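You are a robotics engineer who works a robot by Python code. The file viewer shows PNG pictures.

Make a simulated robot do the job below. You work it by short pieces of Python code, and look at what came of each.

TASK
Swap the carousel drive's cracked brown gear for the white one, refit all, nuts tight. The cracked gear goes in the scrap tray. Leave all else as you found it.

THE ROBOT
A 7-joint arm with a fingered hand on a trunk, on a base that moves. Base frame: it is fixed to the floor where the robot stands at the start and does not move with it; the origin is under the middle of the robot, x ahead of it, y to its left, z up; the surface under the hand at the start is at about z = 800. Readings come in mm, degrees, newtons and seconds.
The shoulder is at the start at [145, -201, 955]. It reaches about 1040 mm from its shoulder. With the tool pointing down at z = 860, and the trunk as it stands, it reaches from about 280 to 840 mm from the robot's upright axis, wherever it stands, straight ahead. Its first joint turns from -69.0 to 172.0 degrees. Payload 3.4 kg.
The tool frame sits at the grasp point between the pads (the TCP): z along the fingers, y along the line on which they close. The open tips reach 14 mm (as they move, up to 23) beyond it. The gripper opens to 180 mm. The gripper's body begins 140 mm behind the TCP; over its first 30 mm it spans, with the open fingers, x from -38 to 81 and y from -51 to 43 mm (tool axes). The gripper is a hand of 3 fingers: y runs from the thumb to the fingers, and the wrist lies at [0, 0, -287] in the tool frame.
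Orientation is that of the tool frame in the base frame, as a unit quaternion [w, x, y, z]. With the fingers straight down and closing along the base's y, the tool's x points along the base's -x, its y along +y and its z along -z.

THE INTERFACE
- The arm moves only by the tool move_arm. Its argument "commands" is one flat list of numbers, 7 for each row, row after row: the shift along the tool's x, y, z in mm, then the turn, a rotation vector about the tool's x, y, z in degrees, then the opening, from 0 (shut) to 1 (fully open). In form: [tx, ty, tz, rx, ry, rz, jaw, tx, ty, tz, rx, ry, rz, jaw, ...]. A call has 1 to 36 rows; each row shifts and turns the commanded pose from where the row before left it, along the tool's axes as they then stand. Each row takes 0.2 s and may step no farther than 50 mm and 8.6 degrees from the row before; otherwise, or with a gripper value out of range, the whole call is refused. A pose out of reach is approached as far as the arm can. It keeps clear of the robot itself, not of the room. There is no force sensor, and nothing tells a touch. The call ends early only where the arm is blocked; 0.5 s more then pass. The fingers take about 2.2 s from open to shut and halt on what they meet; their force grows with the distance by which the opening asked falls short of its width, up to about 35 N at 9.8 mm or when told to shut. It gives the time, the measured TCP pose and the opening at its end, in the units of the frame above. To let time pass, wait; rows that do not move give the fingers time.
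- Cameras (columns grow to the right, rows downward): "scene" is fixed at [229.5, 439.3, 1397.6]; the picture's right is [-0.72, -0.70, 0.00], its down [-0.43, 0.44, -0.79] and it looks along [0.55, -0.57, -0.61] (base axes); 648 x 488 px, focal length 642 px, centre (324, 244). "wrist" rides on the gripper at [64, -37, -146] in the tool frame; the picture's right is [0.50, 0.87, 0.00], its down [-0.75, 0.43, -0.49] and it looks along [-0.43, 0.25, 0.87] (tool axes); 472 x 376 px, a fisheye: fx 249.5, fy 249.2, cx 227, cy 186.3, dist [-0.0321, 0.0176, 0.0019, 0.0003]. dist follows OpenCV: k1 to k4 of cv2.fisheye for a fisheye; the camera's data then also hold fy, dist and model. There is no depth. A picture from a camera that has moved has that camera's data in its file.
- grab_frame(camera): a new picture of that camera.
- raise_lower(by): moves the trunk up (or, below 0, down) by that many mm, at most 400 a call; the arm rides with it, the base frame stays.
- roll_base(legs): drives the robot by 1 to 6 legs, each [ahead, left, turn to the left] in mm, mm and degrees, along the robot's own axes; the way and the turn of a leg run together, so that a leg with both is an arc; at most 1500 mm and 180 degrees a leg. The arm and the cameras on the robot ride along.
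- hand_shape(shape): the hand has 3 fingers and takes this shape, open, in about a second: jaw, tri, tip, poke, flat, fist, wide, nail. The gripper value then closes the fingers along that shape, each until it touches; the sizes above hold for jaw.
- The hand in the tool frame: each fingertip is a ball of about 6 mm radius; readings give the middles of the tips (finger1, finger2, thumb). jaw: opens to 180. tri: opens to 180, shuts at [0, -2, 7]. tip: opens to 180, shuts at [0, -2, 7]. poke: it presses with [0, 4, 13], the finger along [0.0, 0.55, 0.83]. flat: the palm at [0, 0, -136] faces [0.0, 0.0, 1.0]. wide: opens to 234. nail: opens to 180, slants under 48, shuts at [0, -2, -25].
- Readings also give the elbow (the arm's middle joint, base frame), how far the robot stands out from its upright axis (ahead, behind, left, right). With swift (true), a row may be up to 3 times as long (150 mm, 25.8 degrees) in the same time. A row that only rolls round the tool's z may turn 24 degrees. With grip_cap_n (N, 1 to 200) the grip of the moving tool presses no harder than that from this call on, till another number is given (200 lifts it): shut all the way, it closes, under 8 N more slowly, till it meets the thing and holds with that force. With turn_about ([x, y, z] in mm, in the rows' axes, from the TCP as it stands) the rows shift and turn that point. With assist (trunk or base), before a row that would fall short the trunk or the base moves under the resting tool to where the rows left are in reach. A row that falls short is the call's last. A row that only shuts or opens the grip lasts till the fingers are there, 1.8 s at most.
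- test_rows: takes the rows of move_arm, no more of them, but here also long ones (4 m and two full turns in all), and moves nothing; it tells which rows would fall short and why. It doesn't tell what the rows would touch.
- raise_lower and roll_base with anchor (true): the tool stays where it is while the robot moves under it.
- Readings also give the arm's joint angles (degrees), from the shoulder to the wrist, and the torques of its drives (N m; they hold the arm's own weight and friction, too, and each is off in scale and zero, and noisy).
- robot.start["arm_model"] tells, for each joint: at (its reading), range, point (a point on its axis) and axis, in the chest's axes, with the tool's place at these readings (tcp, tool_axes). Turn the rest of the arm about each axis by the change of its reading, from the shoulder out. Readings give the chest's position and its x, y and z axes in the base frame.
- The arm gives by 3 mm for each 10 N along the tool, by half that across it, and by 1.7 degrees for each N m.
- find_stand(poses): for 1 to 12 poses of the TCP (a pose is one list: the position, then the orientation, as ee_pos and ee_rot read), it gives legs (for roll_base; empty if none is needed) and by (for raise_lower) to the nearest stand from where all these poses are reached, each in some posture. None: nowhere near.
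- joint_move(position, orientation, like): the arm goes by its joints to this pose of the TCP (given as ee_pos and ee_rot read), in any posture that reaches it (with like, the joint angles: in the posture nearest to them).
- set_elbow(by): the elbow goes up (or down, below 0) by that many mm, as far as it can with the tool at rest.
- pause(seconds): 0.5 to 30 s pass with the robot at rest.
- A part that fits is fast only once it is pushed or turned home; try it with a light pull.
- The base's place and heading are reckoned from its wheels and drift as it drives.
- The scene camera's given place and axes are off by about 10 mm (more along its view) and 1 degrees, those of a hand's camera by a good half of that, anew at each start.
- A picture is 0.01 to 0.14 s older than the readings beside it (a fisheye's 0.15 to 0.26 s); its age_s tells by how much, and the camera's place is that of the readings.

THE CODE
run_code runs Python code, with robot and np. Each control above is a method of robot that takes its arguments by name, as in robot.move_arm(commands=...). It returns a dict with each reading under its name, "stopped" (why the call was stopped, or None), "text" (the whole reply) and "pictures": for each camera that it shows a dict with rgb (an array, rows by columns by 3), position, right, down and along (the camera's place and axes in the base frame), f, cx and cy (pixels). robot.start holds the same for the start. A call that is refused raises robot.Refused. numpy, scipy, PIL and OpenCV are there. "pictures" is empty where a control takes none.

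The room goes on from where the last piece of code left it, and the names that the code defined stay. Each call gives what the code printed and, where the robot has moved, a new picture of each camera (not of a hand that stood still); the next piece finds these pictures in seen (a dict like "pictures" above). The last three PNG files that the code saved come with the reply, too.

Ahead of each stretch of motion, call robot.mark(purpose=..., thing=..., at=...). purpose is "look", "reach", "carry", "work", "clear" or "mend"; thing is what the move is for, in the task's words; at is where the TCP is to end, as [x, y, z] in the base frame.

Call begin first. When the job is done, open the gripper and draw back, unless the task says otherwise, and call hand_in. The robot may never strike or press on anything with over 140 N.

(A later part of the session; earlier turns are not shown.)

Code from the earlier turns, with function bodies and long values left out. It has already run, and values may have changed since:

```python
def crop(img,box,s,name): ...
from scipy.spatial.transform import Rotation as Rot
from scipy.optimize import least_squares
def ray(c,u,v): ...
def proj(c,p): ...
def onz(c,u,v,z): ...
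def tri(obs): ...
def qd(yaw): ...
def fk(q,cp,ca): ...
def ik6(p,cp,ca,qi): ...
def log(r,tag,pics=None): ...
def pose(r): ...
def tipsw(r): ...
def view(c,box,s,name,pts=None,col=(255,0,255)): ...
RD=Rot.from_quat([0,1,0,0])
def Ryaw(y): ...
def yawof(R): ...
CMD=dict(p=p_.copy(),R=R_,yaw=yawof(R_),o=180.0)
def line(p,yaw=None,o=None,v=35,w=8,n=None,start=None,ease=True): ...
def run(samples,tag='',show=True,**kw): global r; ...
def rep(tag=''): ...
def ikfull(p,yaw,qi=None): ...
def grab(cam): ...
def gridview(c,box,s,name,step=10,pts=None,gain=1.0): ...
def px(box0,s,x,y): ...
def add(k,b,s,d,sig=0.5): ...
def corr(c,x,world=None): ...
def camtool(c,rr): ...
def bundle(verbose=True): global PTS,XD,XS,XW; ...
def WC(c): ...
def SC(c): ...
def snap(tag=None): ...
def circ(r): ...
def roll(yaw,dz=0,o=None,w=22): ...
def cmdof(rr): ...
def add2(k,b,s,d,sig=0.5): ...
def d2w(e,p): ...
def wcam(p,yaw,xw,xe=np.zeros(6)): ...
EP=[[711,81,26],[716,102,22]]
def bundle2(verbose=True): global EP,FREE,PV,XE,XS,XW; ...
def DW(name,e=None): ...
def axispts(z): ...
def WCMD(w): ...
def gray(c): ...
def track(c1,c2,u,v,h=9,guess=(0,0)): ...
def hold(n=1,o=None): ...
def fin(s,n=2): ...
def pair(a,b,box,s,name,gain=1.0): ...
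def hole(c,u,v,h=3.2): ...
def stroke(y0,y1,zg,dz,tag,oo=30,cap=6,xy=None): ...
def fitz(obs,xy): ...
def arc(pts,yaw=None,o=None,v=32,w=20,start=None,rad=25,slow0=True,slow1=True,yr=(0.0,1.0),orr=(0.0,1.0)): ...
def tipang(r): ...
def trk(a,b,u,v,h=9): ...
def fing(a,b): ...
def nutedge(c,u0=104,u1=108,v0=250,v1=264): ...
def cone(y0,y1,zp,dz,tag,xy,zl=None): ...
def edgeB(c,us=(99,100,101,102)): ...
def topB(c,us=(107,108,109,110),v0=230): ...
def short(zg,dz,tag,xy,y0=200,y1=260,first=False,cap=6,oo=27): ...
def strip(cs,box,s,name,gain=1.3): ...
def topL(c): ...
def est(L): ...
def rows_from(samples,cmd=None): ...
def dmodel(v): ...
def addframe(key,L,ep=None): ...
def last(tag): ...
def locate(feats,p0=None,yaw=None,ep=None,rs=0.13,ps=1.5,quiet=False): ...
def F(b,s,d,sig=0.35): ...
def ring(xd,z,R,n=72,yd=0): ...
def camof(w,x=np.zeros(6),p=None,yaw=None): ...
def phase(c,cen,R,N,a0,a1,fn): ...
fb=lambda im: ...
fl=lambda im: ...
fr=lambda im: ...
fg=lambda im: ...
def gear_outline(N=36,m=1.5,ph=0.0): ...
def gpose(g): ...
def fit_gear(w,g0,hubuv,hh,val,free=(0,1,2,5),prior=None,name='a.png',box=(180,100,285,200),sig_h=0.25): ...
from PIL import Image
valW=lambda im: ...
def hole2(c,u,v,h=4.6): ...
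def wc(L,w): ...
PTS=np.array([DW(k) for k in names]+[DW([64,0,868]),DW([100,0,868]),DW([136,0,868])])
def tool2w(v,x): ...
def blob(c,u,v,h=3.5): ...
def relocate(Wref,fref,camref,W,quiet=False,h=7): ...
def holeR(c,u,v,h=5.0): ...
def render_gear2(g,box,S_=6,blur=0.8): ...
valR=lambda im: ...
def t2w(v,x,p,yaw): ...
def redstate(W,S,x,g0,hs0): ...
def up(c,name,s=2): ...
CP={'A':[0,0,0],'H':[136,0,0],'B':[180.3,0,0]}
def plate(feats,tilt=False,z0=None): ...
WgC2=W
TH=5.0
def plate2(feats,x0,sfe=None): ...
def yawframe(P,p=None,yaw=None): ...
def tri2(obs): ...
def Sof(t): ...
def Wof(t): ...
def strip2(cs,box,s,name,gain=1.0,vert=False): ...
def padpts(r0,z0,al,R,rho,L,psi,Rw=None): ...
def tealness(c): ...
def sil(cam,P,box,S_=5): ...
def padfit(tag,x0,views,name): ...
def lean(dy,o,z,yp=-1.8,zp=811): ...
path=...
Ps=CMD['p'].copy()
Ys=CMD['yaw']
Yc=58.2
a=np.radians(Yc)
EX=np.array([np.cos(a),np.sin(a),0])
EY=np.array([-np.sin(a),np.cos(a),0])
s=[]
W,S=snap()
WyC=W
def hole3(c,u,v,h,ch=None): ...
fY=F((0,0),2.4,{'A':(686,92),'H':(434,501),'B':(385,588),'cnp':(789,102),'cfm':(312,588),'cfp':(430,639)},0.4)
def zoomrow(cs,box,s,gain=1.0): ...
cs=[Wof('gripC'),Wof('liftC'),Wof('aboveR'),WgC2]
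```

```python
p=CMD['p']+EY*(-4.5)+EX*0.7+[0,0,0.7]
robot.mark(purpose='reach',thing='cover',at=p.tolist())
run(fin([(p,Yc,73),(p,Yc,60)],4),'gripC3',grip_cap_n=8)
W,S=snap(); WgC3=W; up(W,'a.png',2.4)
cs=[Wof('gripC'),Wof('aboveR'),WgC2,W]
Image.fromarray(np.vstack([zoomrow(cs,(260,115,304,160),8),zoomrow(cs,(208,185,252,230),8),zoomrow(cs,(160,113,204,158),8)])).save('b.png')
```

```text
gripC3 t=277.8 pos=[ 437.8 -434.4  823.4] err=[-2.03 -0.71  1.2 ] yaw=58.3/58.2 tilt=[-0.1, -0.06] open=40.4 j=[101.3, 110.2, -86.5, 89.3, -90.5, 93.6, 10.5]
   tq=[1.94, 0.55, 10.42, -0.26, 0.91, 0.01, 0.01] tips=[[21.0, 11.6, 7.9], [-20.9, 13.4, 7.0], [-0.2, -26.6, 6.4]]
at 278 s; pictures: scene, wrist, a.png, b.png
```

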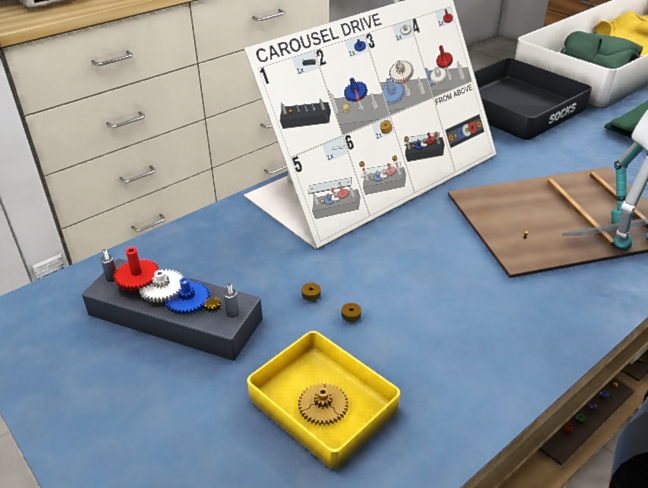

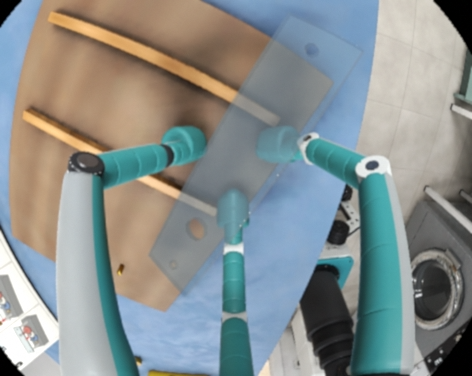

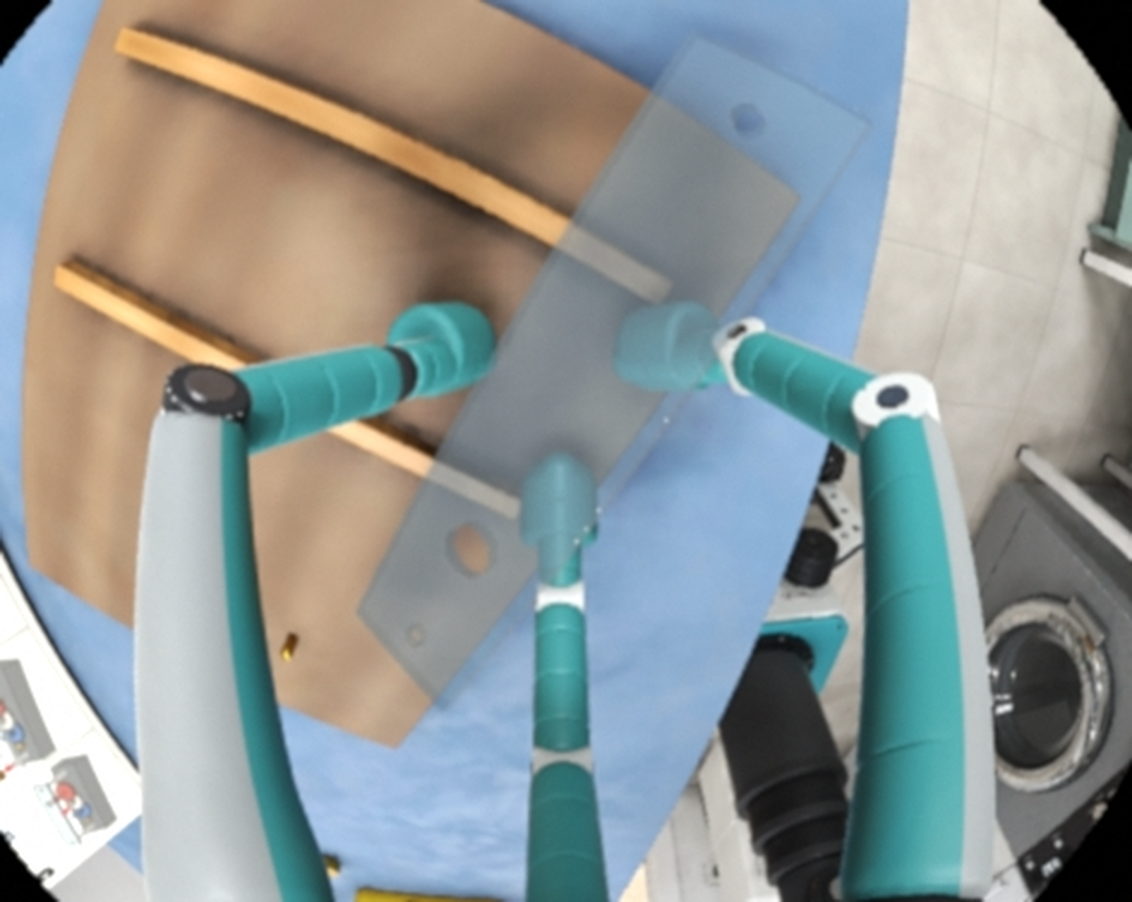

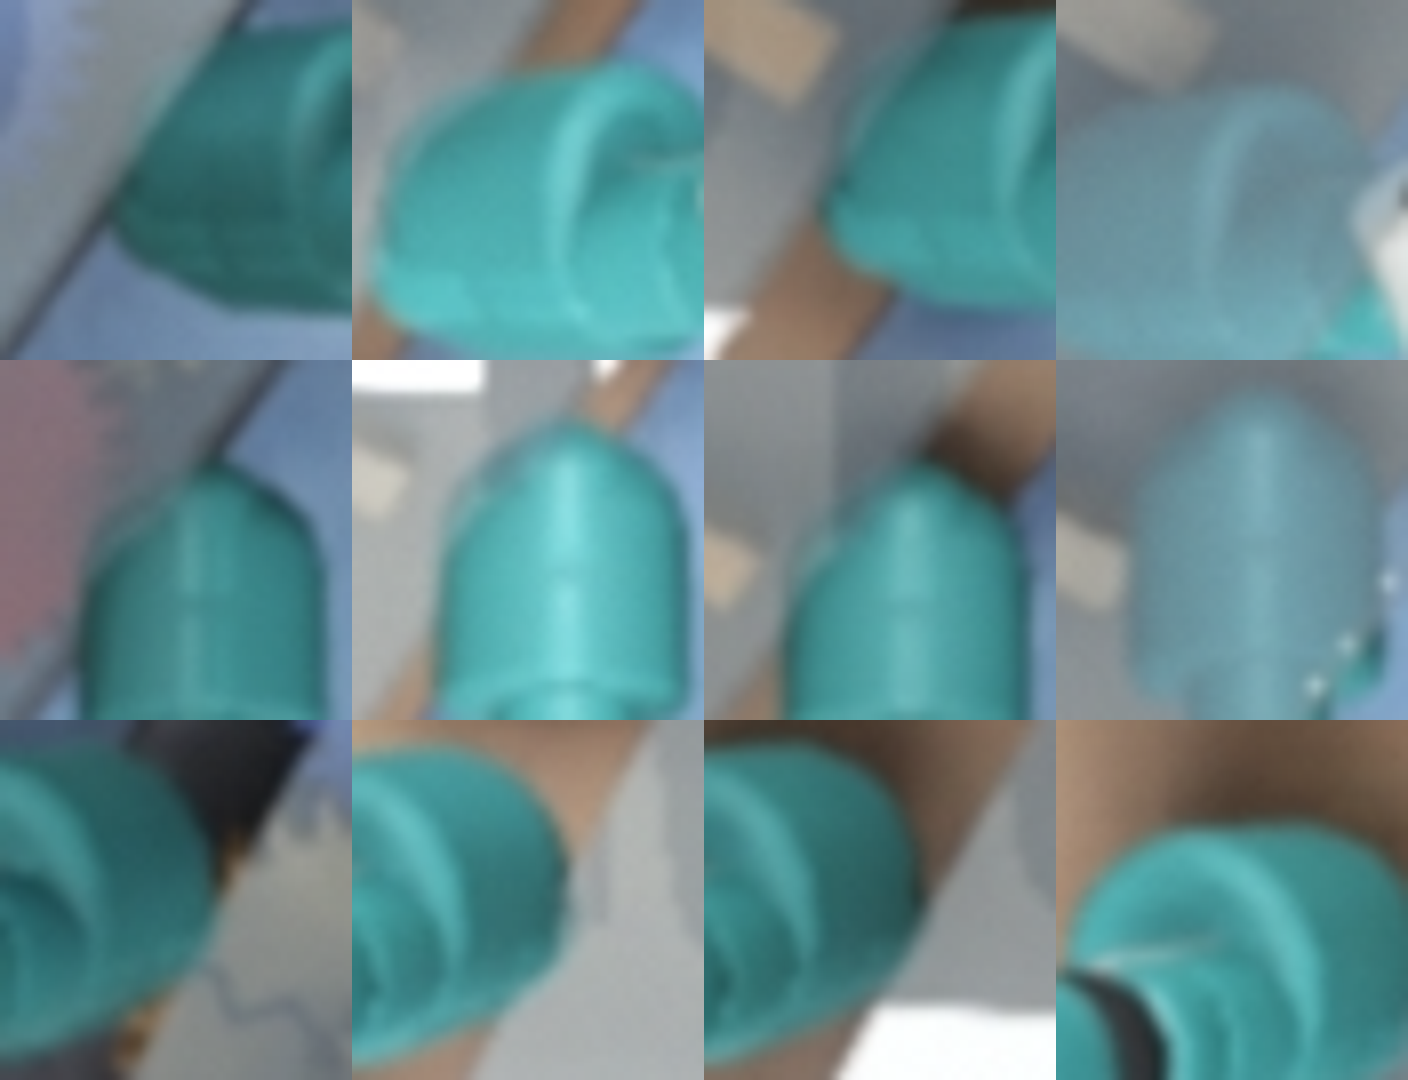

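```python
rr_=robot.grab_frame(camera='wrist'); print(rr_.get('opening'),rr_.get('fingertips'),rr_.get('t')); W=rr_['pictures']['wrist']
pair(WgC3,W,(130,0,380,310),3,'a.png')
fe=F((0,0),2.4,{(-15.06,23.9,0):(868,122),(-15.06,-23.9,0):(696,36),(195.66,-23.9,0):(358,608),(195.66,23.9,0):(436,708),(0,0,0):(749,121),(136,0,0):(471,549),(180.3,0,0):(415,635)},0.7)
xp,Tp=plate2(fe,[0,-5,-1,0,30,0])
for k in [(90,-23.9,-TH),(90,23.9,-TH)]: print(k,Tp(k))
cS=WCMD(W)
for nm,uv in dict(r1=px((0,0),2.4,521,509),r2=px((0,0),2.4,667,295)).items(): print(nm,yawframe(onz(cS,*uv,811)))
```

```text
None None None
mid [0.66, -2.65, 8.98, 0.04, 38.26, -0.25] res [0.5, -0.1, 0.3, 0.1, 0.3, 0.4, 2.1, 0.5, -0.8, 0.2, -0.7, -0.7, -0.6, -0.4]
(90, -23.9, -5.0) [  0.61 -18.32  -9.75]
(90, 23.9, -5.0) [ 0.45 19.21 19.85]
r1 [ 39.67  10.09 811.  ]
r2 [-41.17  10.41 811.  ]
at 278 s; pictures: a.png
```

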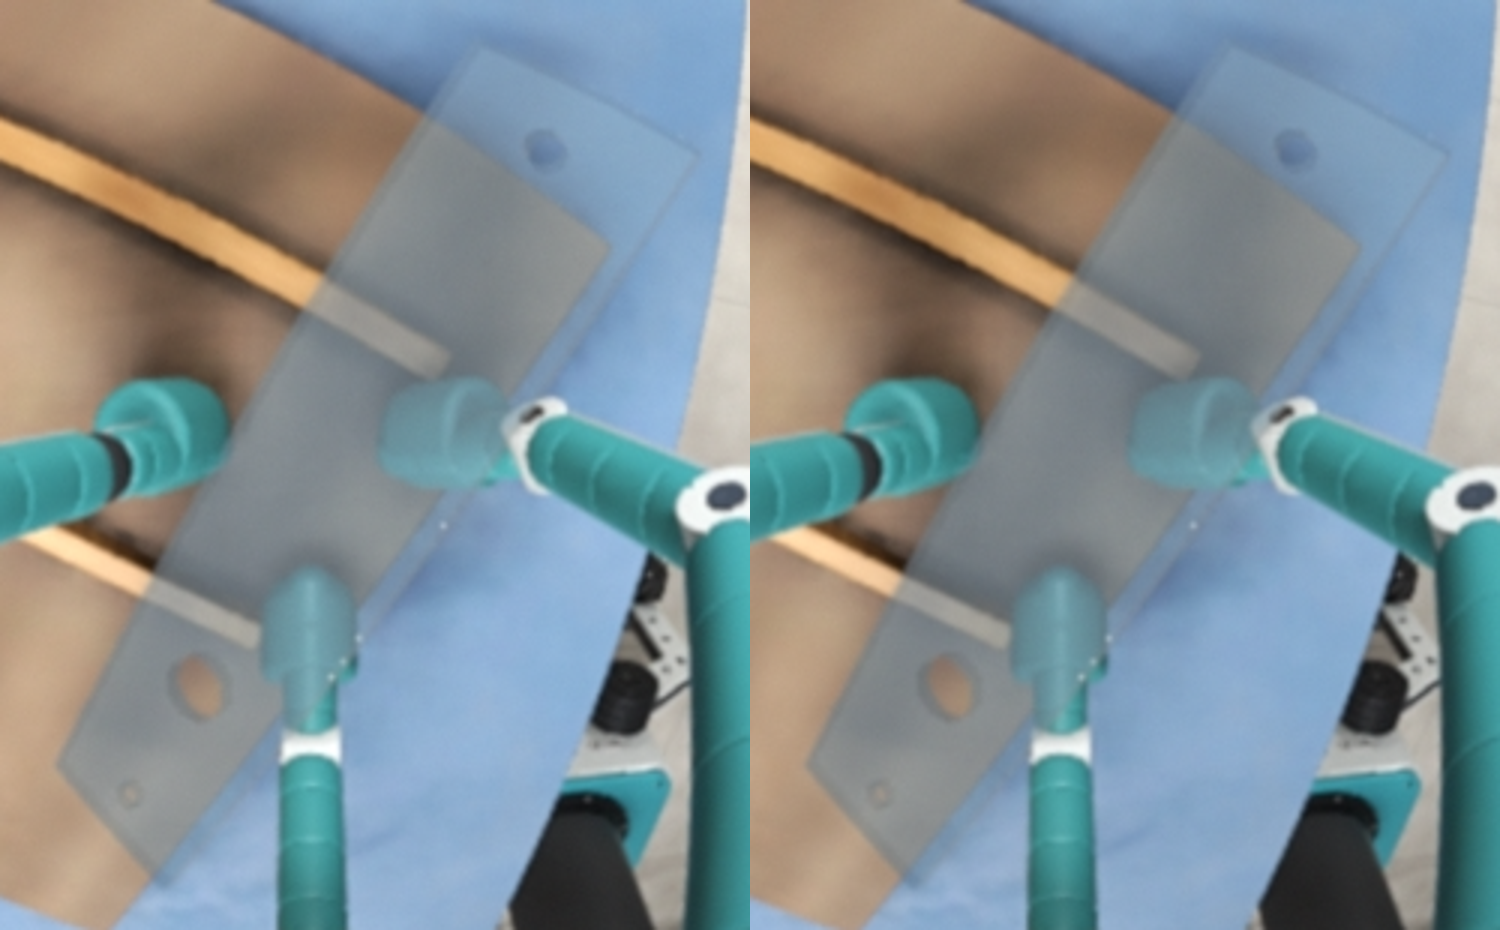

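```python
Ps=CMD['p'].copy()
path=[(0,46,826),(1,54,831),(2.5,62,834.5),(4.5,68,834),(6,74,831),(7.5,79,827.5),(9,83,824.5),(10.5,87,823.5),(12,90,823.5)]
for dy,o,z in path: print(dy,o,z,lean(dy,o,z+0.6,yp=-18.3,zp=811.5))
s=[]
for dy,o,z in path:
    p=Ps+EY*dy; p[2]=z; s.append((p,Yc,o))
robot.mark(purpose='mend',thing='cover',at=s[-1][0].tolist())
run(fin(s,3),'layC2')
W,S=snap(); WyC2=W; up(W,'a.png',2.4)
```

```text
0 46 826 (34, 39)
1 54 831 (38, 43)
2.5 62 834.5 (38, 48)
4.5 68 834 (34, 48)
6 74 831 (28, 48)
7.5 79 827.5 (22, 48)
9 83 824.5 (15, 48)
10.5 87 823.5 (10, 48)
12 90 823.5 None
layC2 t=280.3 pos=[ 428.2 -427.5  824.5] err=[-1.43 -0.14  1.  ] yaw=58.3/58.2 tilt=[-0.16, 0.04] open=90.4 j=[102.6, 111.8, -87.2, 91.5, -90.8, 94.3, 11.0]
   tq=[1.47, -0.92, 10.41, -0.21, 0.87, 0.12, 0.02] tips=[[44.1, 26.0, 6.8], [-43.6, 25.7, 7.3], [0.4, -52.0, 7.5]]
at 280 s; pictures: scene, wrist, a.png
```

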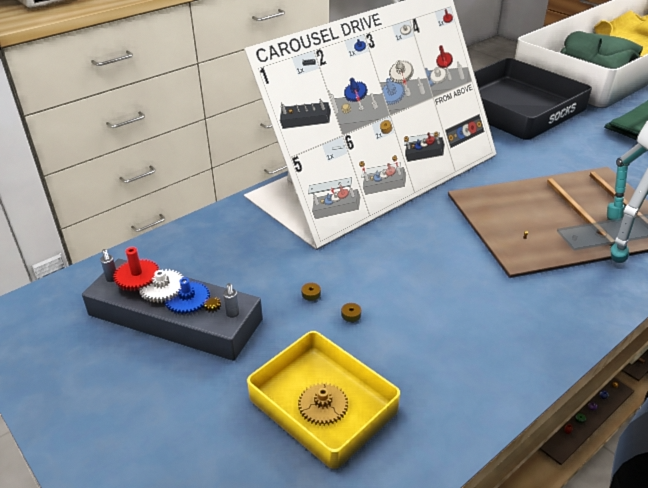

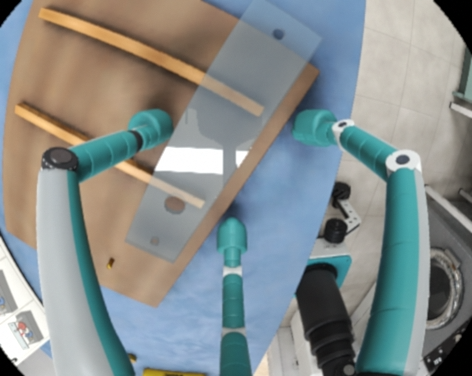

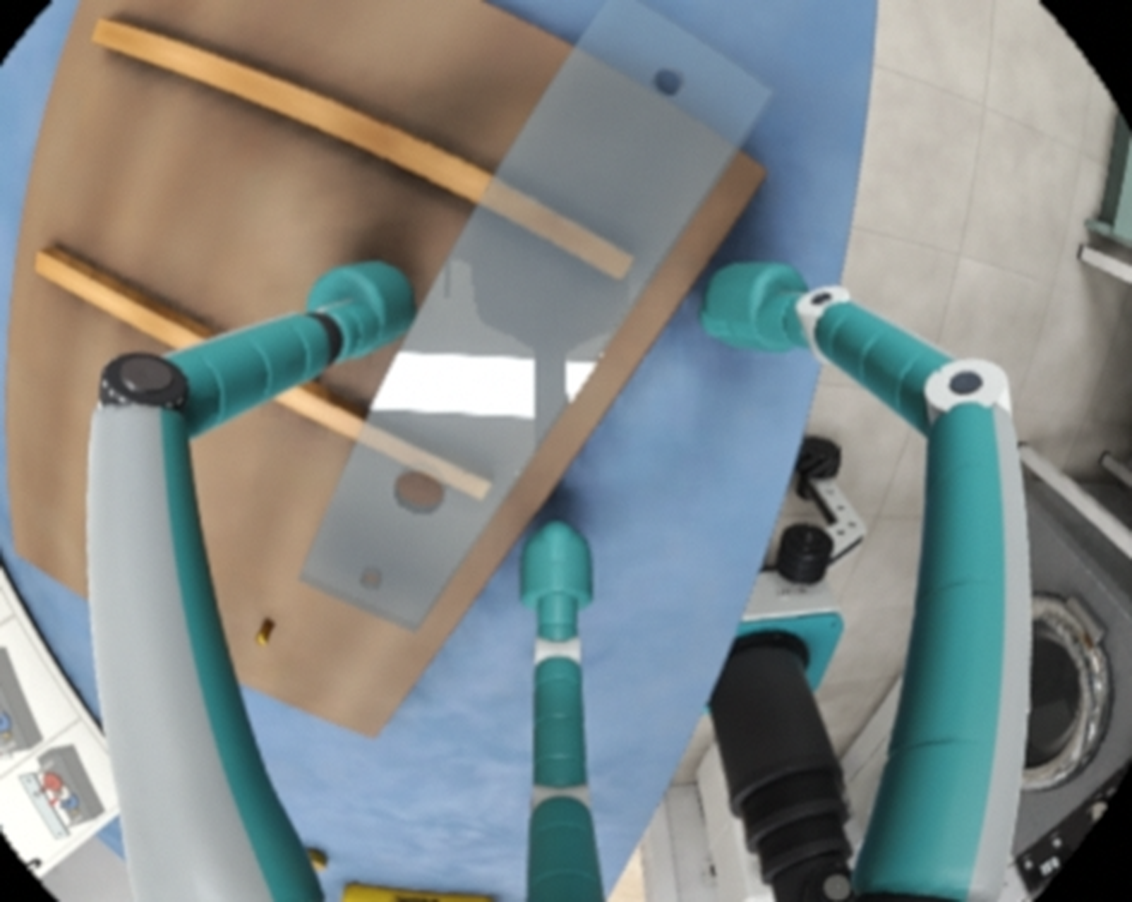

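```python
fY2=F((0,0),2.4,{'A':(668,82.5),'H':(419,491.5),'B':(371,578.5),'cnp':(773,91),'cfm':(299,578),'cfp':(417,630)},0.4)
xY,_=plate(fY2)
cS=WCMD(W)
for nm,uv in dict(r1=px((0,0),2.4,486,492),r2=px((0,0),2.4,628,269)).items(): print(nm,yawframe(onz(cS,*uv,811.5)))
for t in ('aboveC2','gripC2','layC','gripC3','layC2','gripC','relC'): print(t,last(t)['cmd']['p'][2],est(last(t))[:,2])
print(RD.as_matrix())
```

```text
plate [-89.42, -21.26, -6.87, -0.24, -0.03, 0.01] mid [0.72, -21.64, -6.89] res [-0.6, -0.1, 0.2, -0.8, 0.1, 0.4, 0.3, 0.2, 0.1, -0.1, -0.3, 0.2]
r1 [ 40.03  -2.36 811.5 ]
r2 [-41.55  -2.42 811.5 ]
aboveC2 846.0 [844.9 844.5]
gripC2 822.1999999999998 [823.3 822.4]
layC 821.4999999999999 [822.6 822. ]
gripC3 822.1999999999999 [823.4 820.9]
layC2 823.4999999999999 [824.5 823.1]
gripC 882.5999999999999 [882.  880.9]
relC 821.4999999999999 [822.9 821.8]
[[-1.  0.  0.]
 [ 0.  1.  0.]
 [ 0.  0. -1.]]
at 280 s; pictures: none, as the robot has not moved
```

```python
TILT=0.0
def Ryaw(y): return Rot.from_euler('z',y,degrees=True)*Rot.from_euler('x',TILT,degrees=True)*RD
def rows_from(samples,cmd=None):
    c=dict(cmd or CMD); rows=[]
    for s in samples:
        p,y,o=s[:3]
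        d=np.round(c['R'].inv().apply(np.array(p,float)-c['p']),1); rv=np.round(np.degrees((c['R'].inv()*Ryaw(y)).as_rotvec()),1)
        rows.append([*d,*rv,float(np.clip(o/180,0,1))])
        c=dict(p=c['p']+c['R'].apply(d),R=c['R']*Rot.from_rotvec(np.radians(rv)),yaw=y,o=o)
    return rows,c
TILT=2.0
p=CMD['p']+EY*(-10.3)+EX*0.7; p[2]=825.7
robot.mark(purpose='reach',thing='cover',at=p.tolist())
s=line(p,58.0,76,n=3,ease=False)
print(np.array(rows_from(s)[0]))
run(fin(s+[(p,58.0,76),(p,58.0,56)],5),'gripC4',grip_cap_n=6)
W,S=snap(); WgC4=W; up(W,'a.png',2.4)
cs=[Wof('gripC'),Wof('aboveR'),WgC2,W]
Image.fromarray(np.vstack([zoomrow(cs,(260,115,304,160),8),zoomrow(cs,(208,185,252,230),8),zoomrow(cs,(160,113,204,158),8)])).save('b.png')
```

```text
[[-0.2  -3.4  -0.7  -2.   -0.    0.1   0.47]
 [-0.3  -3.4  -0.9  -0.   -0.    0.    0.45]
 [-0.2  -3.4  -0.8  -0.   -0.    0.1   0.42]]
gripC4 t=282.8 pos=[ 437.4 -431.6  826.8] err=[-1.31  0.58  1.14] yaw=57.8/58.0 tilt=[-1.89, 1.05] open=59.4 j=[101.8, 108.9, -86.5, 88.0, -90.5, 96.2, 10.9]
   tq=[2.46, 0.44, 10.26, -0.2, 0.94, 0.06, -0.03] tips=[[26.9, 18.8, 7.1], [-27.9, 18.3, 7.1], [0.5, -38.6, 7.1]]
at 283 s; pictures: scene, wrist, a.png, b.png
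```

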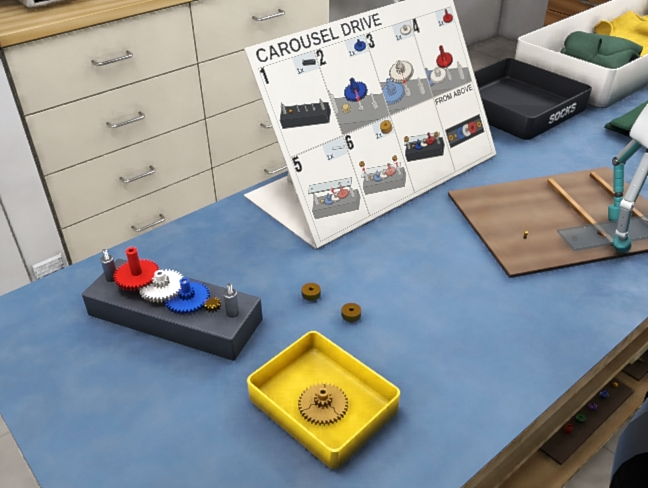

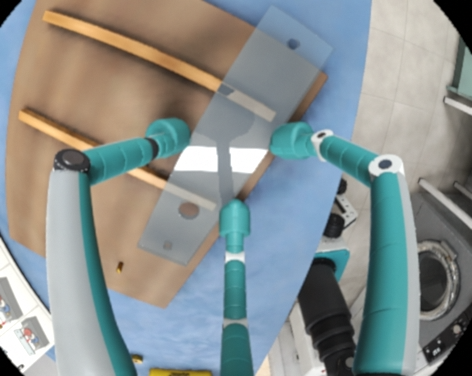

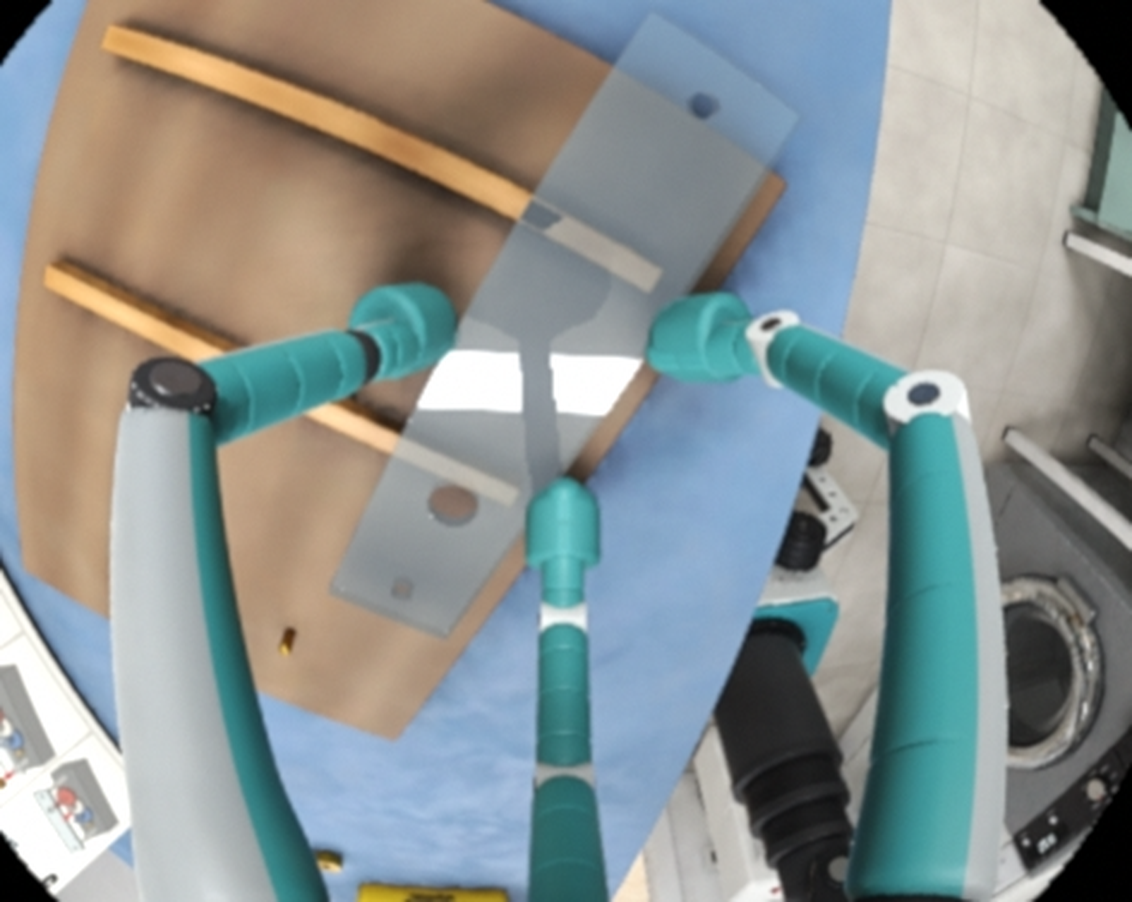

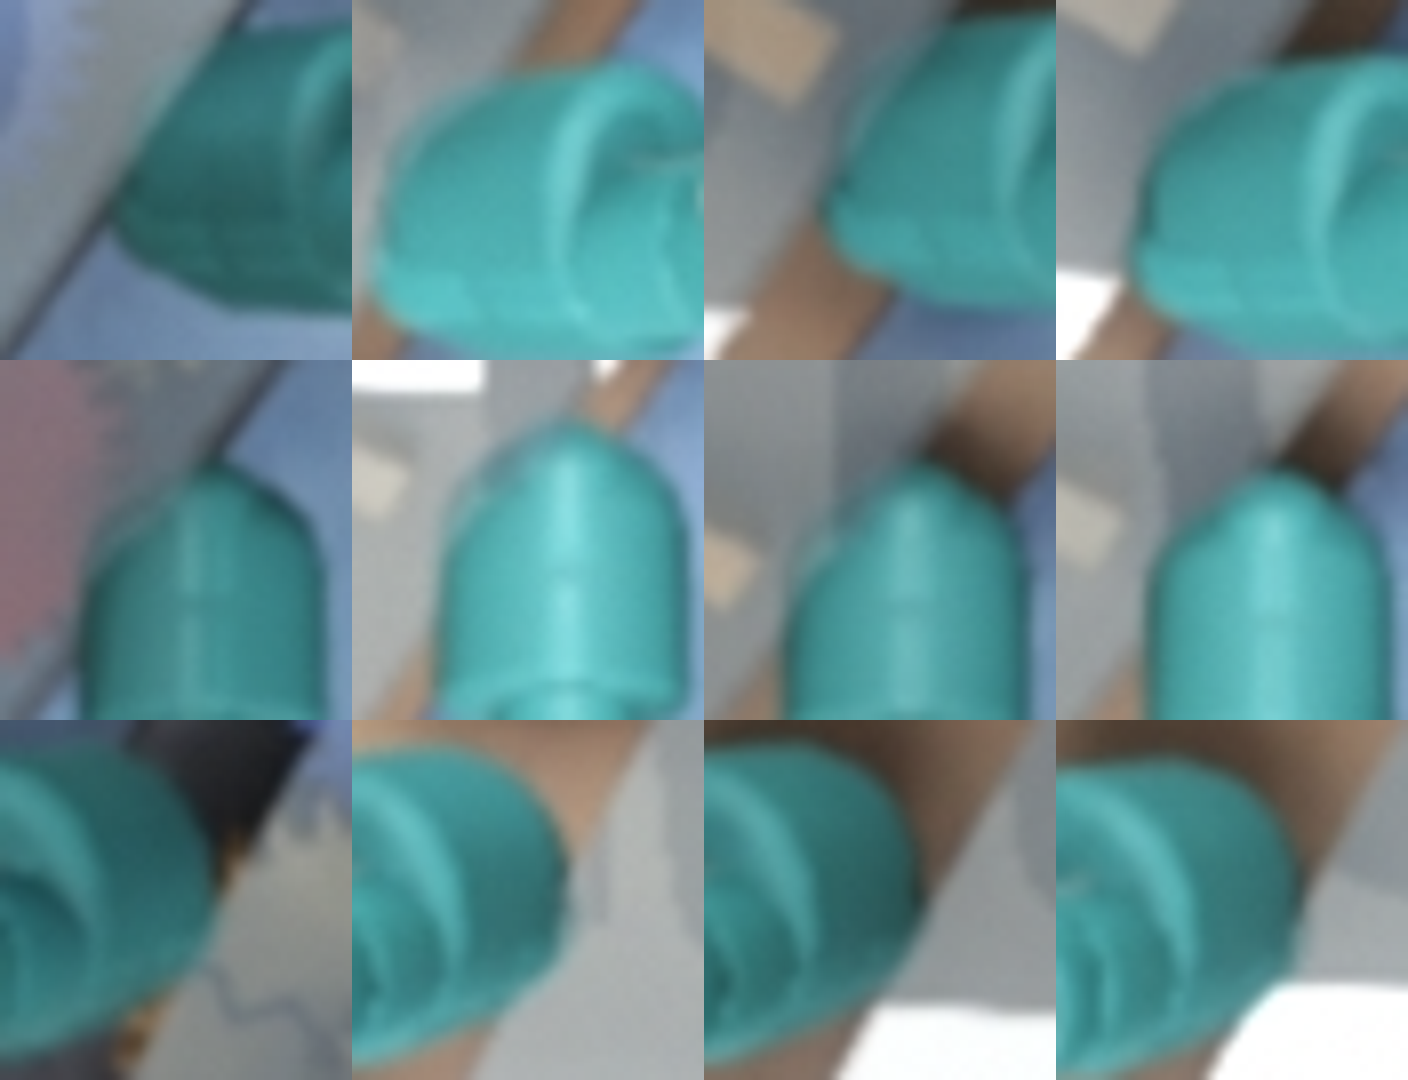

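```python
robot.mark(purpose='carry',thing='cover',at=[795.8,144.2,885])
run(fin(line(CMD['p']+[0,0,7],n=4),3),'liftC4')
W,S=snap(); WlC4=W; up(W,'a.png',2.4)
cs=[Wof('aboveR'),WgC4,W]
Image.fromarray(np.vstack([zoomrow(cs,(260,115,304,160),8),zoomrow(cs,(208,185,252,230),8),zoomrow(cs,(160,113,204,158),8)])).save('b.png')
```

```text
liftC4 t=284.3 pos=[ 436.5 -431.5  832.9] err=[-2.25  0.71  0.24] yaw=57.8/58.0 tilt=[-1.89, 1.05] open=59.9 j=[101.7, 108.7, -85.4, 87.8, -90.5, 97.3, 10.9]
   tq=[2.35, 0.36, 10.37, -0.12, 0.95, 0.09, -0.01] tips=[[27.5, 17.6, 5.5], [-26.9, 17.9, 6.3], [0.5, -38.6, 7.1]]
at 284 s; pictures: scene, wrist, a.png, b.png
```

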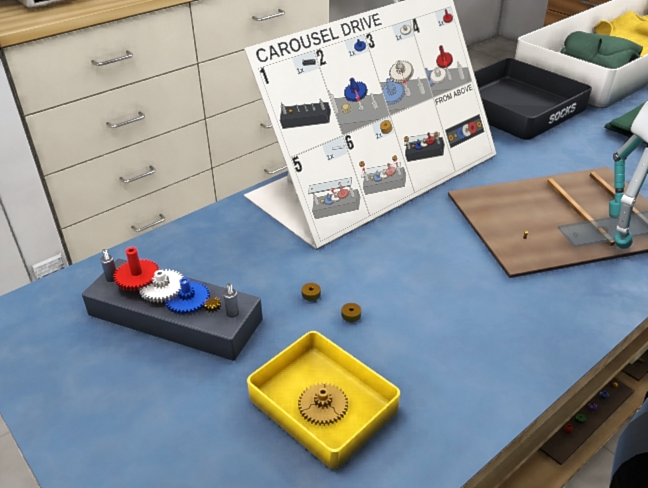

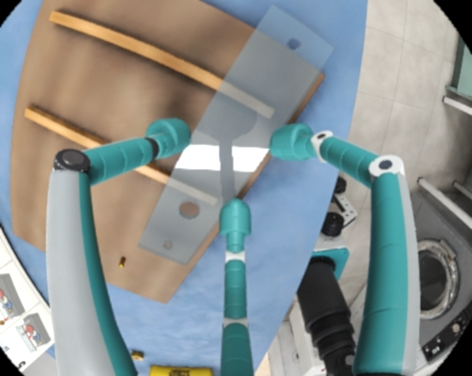

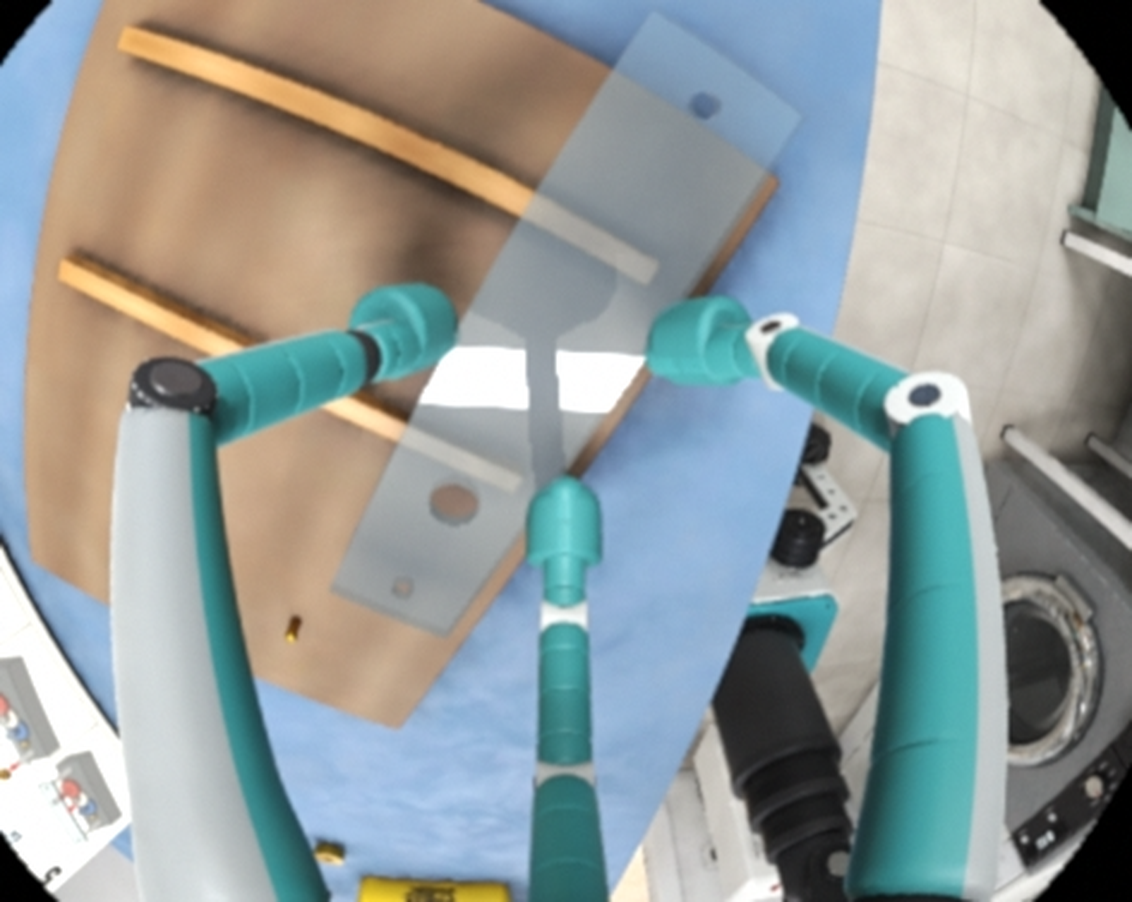

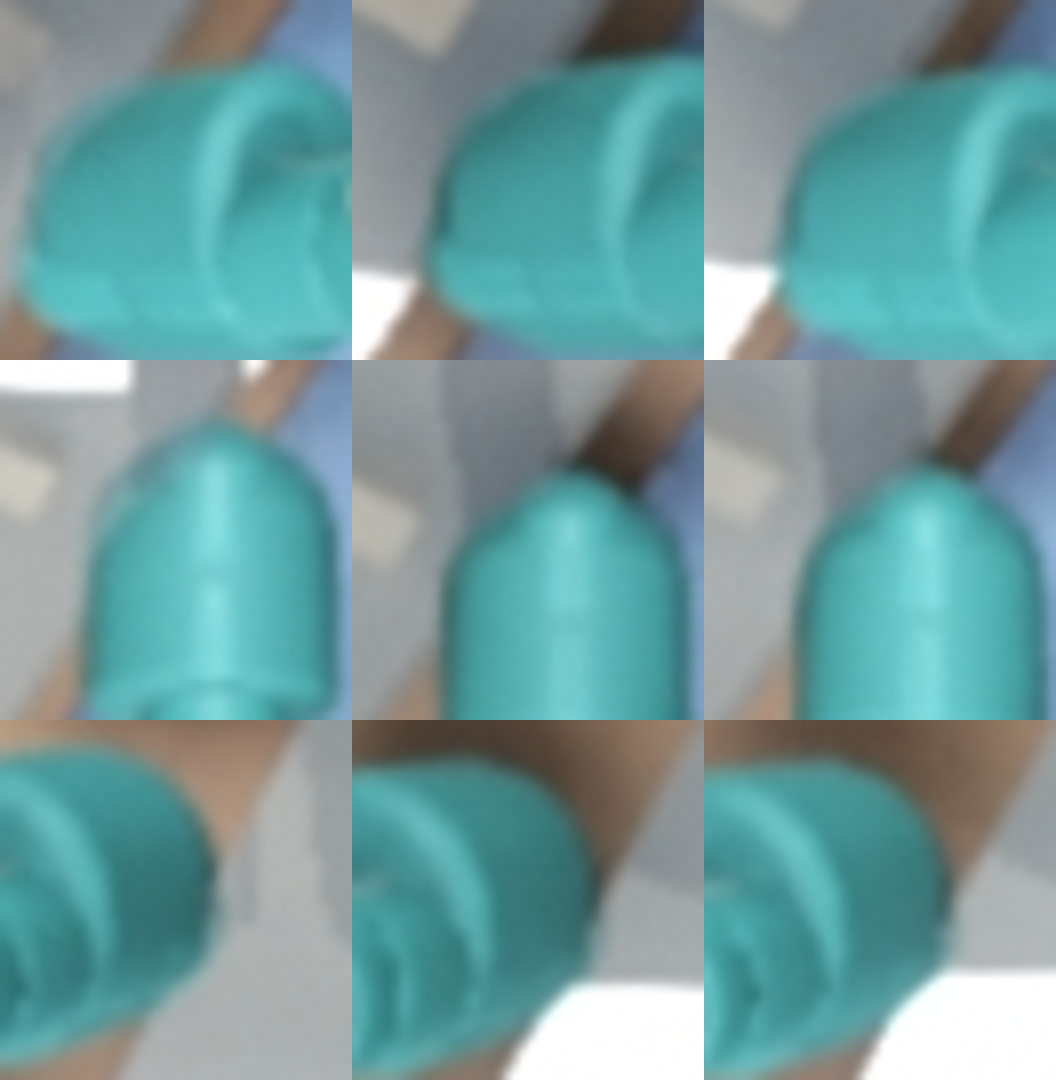

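```python
ct0=wcam(np.zeros(3),0,XW)
fL4=F((0,0),2.4,{'A':(705,104.5),'H':(454,503.5),'B':(402,587),'cnp':(802,116),'cnm':(653,11),'cfm':(331,590),'cfp':(446,637)},0.4)
xL,TL=plate(fL4)
yaw=EP[-1][2]-xL[3]; Rz=Rot.from_euler('z',yaw,degrees=True)
mid=DW([90.15,0,875.5]); tgt=mid-Rz.apply(TL([90.15,0,0])); print(yaw,tgt); tgt[2]=917
tgt[:2]-=[0.3,0.3]
p=CMD['p']
s=arc([[p[0]+3,p[1]+5,905],[tgt[0]-1,tgt[1]-2,932],tgt],yaw,56,v=34,w=8,rad=50,yr=(0.15,0.85)); print(len(s))
for q,y_,o_ in s:
    out=[]
    for nm,P in (('sA',DW('sA')),('red',DW('red')),('sB',DW('sB'))):
        l=Rot.from_euler('z',-y_,degrees=True).apply(P-q); 
        if abs(l[0])<118 and -50<l[1]<40: out.append((nm,round(q[2]-19.5-P[2])))
    if out: print(q.round(0),out)
robot.mark(purpose='carry',thing='cover',at=[tgt[0],tgt[1],884.5])
run(fin(s,2),'aboveD')
W,S=snap(); WaD,SaD=W,S
gridview(WCMD(W),(110,0,360,280),4.2,'a.png',pts=PTS)
gridview(SC(S),(70,195,270,335),6,'b.png',gain=1.1)
```

```text
plate [-89.67, -9.79, -9.11, -0.0, -0.0, -0.02] mid [0.48, -9.8, -9.07] res [-1.0, 0.7, 0.1, -0.7, 0.3, 1.0, 0.4, 0.1, -0.0, -0.5, -0.7, -0.2, 0.1, -0.0]
22.064621693247556 [796.58 142.15 884.57]
34
[758.  80. 929.] [('sA', 25), ('red', 12)]
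[769.  97. 930.] [('sA', 26), ('red', 13)]
[778. 112. 930.] [('sA', 26), ('red', 13)]
[786. 125. 930.] [('sA', 26), ('red', 13), ('sB', 26)]
[792. 135. 929.] [('sA', 25), ('red', 11), ('sB', 25)]
[796. 141. 924.] [('sA', 20), ('red', 7), ('sB', 20)]
[796. 142. 919.] [('sA', 15), ('red', 1), ('sB', 15)]
[796. 142. 917.] [('sA', 13), ('red', 0), ('sB', 13)]
aboveD t=291.8 pos=[795.4 142.4 917.3] err=[-0.93  0.55  0.28] yaw=22.4/22.1 tilt=[-0.71, 1.84] open=59.5 j=[105.1, 27.6, -78.9, 67.8, -89.9, 102.8, 108.2]
   tq=[27.92, 0.41, 9.51, 0.0, 0.98, 0.05, 0.0] tips=[[25.7, 18.7, 5.9], [-25.7, 18.5, 6.4], [0.5, -38.6, 7.1]]
at 292 s; pictures: scene, wrist, a.png, b.png
```

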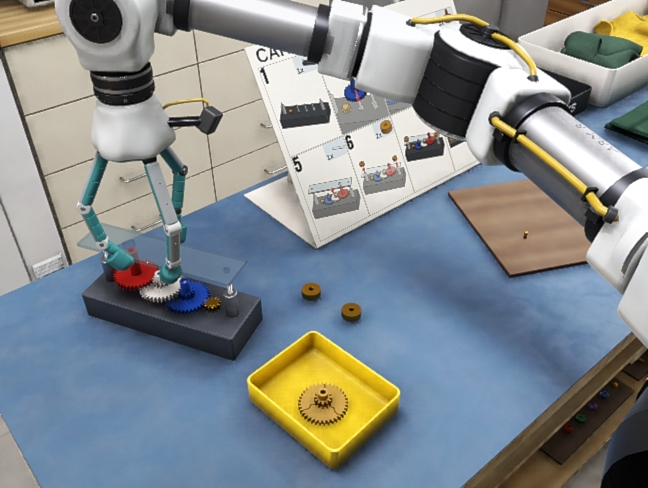

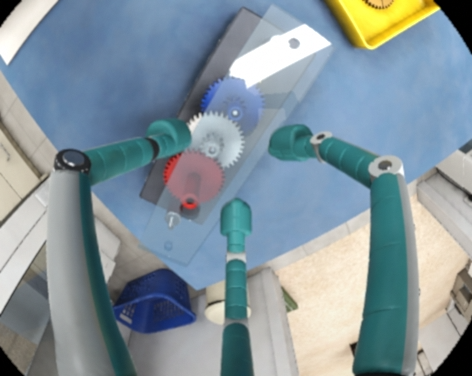

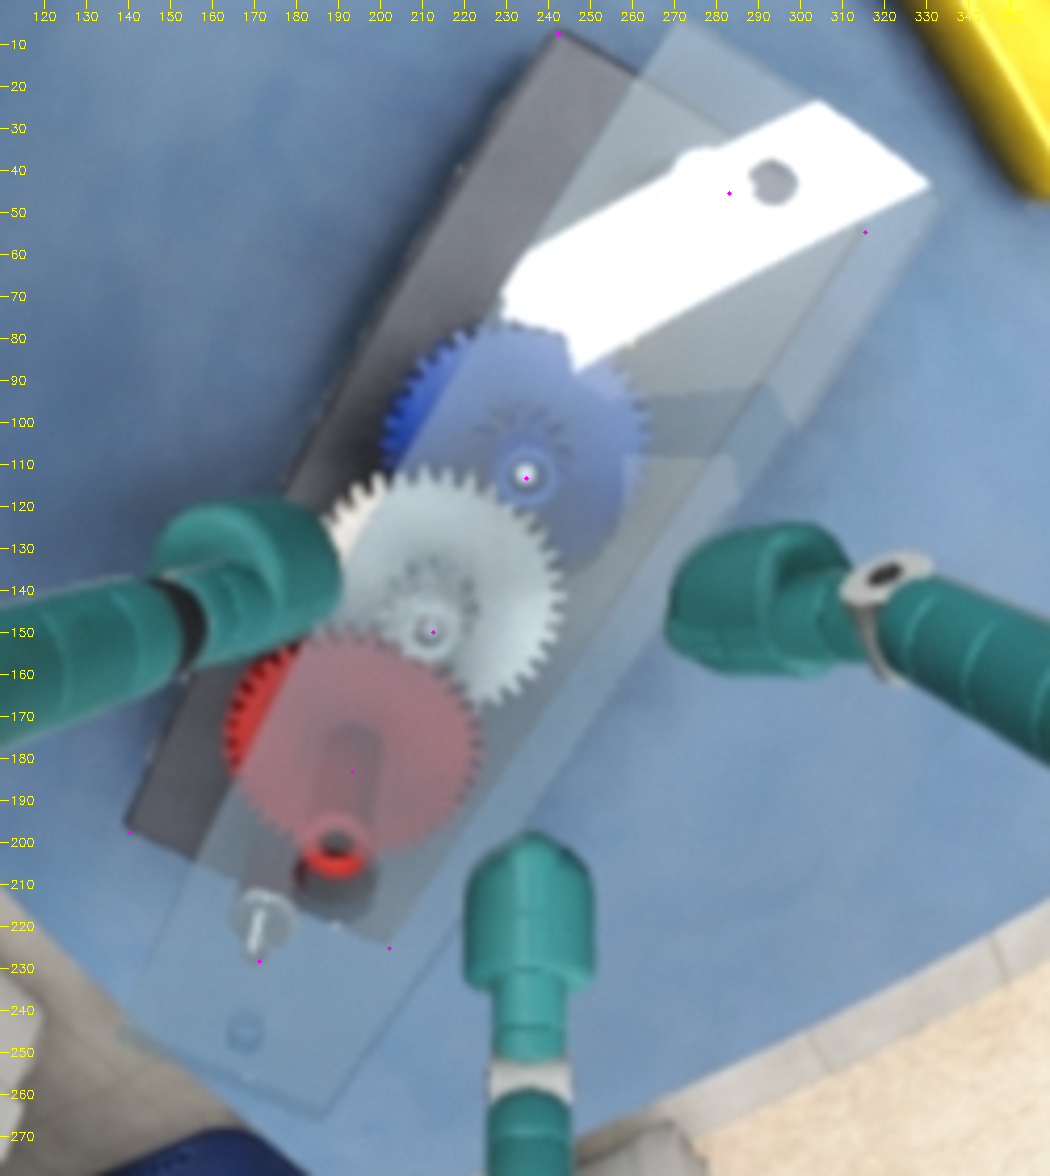

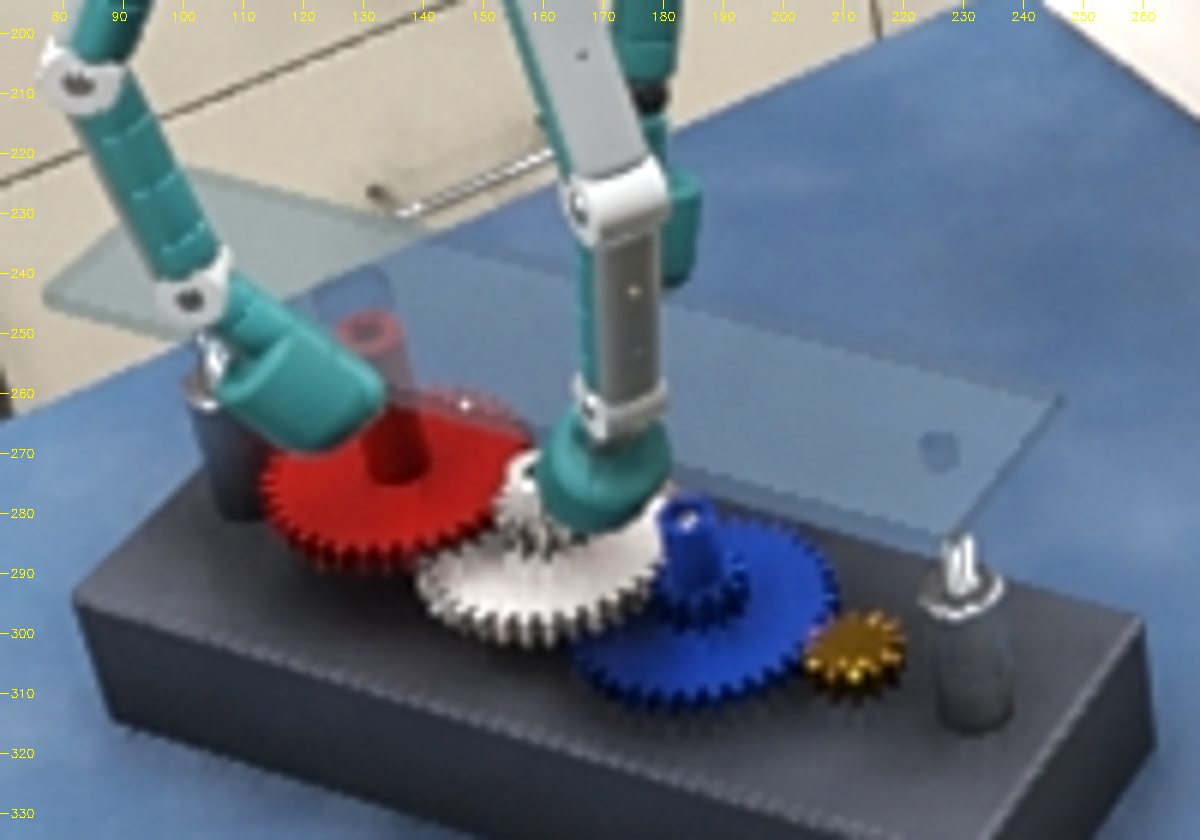

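```python
b0=(110,0)
fD=F(b0,4.2,{'sB':(256,957),(64,0,868):(525,474),(100,0,868):(430,631),'red':(337,843),'bnm':(559,29),'bfm':(124,825),'bfp':(389,948)})
xD=locate(fD); camD=wcam(CMD['p'],CMD['yaw'],XW,xD)
fP=F(b0,4.2,{'A':(772,182),'H':(337,880),'B':(245,1032),'cnp':(943,193),'cfm':(120,1033),'cfp':(323,1118)},0.4)
def platew(feats,cam,extra=None,tiltsig=0.5):
    def T(x,P): return Rot.from_euler('xyz',[x[4],x[5],x[3]],degrees=True).apply(np.array(P,float)-[90.15,0,0])+x[:3]
    def f(x):
        out=[(proj(cam,T(x,CP[k]))-v[:2])/v[2] for k,v in feats.items()]
        if extra: out+=[(proj(extra[0],T(x,CP[k]))-v[:2])/v[2] for k,v in extra[1].items()]
        return np.r_[np.concatenate(out),x[4:]/tiltsig]
    s=least_squares(f,np.r_[DW([90.15,0,CMD['p'][2]-9]),22,0,0],loss='soft_l1'); x=s.x
    a=np.radians(EP[-1][2]); Rd=np.array([[np.cos(a),np.sin(a)],[-np.sin(a),np.cos(a)]])
    print('plate',x.round(2).tolist(),'res',np.round(s.fun[:-2]*0.4,1).tolist())
    for k in 'AHB': print(' ',k,'offset along/across',(Rd@(T(x,CP[k])-DW(CP[k]))[:2]).round(2),'z',T(x,CP[k])[2].round(1))
    return x
platew(fP,camD)
fPs=F((70,195),6,{'A':(939,449),'cnm':(1066,396),'cfp':(42,297)},0.4)
platew(fP,camD,(SC(SaD),fPs))
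gridview(camD|{'rgb':WaD['rgb']},(160,185,215,260),14,'a.png',pts=np.array([DW([136,0,898]),DW([136,0,908]),DW([180.3,0,908]),DW('sB')]))
```

```text
locate off [0.43, 0.98, -0.29, 0.0, -0.02, 0.17] res [0.1, 0.1, 0.0, -0.1, 0.3, -0.8, -0.3, 0.4, -0.0, 0.1, 0.5, 0.7, -0.6, -0.6]
plate [800.16, 133.85, 908.26, 22.57, 0.18, -0.16] res [-0.7, -0.3, -0.1, -0.4, 0.5, 0.2, 0.5, 1.1, -0.5, 0.2, 0.2, -0.3]
  A offset along/across [-0.27 -0.05] z 908.0
  H offset along/across [-0.28  1.17] z 908.4
  B offset along/across [-0.28  1.56] z 908.5
plate [800.28, 134.03, 907.98, 22.54, 0.25, -0.2] res [-0.8, 0.1, -0.0, -0.4, 0.5, 0.2, 0.4, 1.5, -0.4, 0.2, 0.2, -0.3, 0.6, 0.0, 0.2, -0.2, 0.1, -0.1]
  A offset along/across [-0.1   0.14] z 907.7
  H offset along/across [-0.1   1.27] z 908.1
  B offset along/across [-0.1   1.64] z 908.3
at 292 s; pictures: a.png
```

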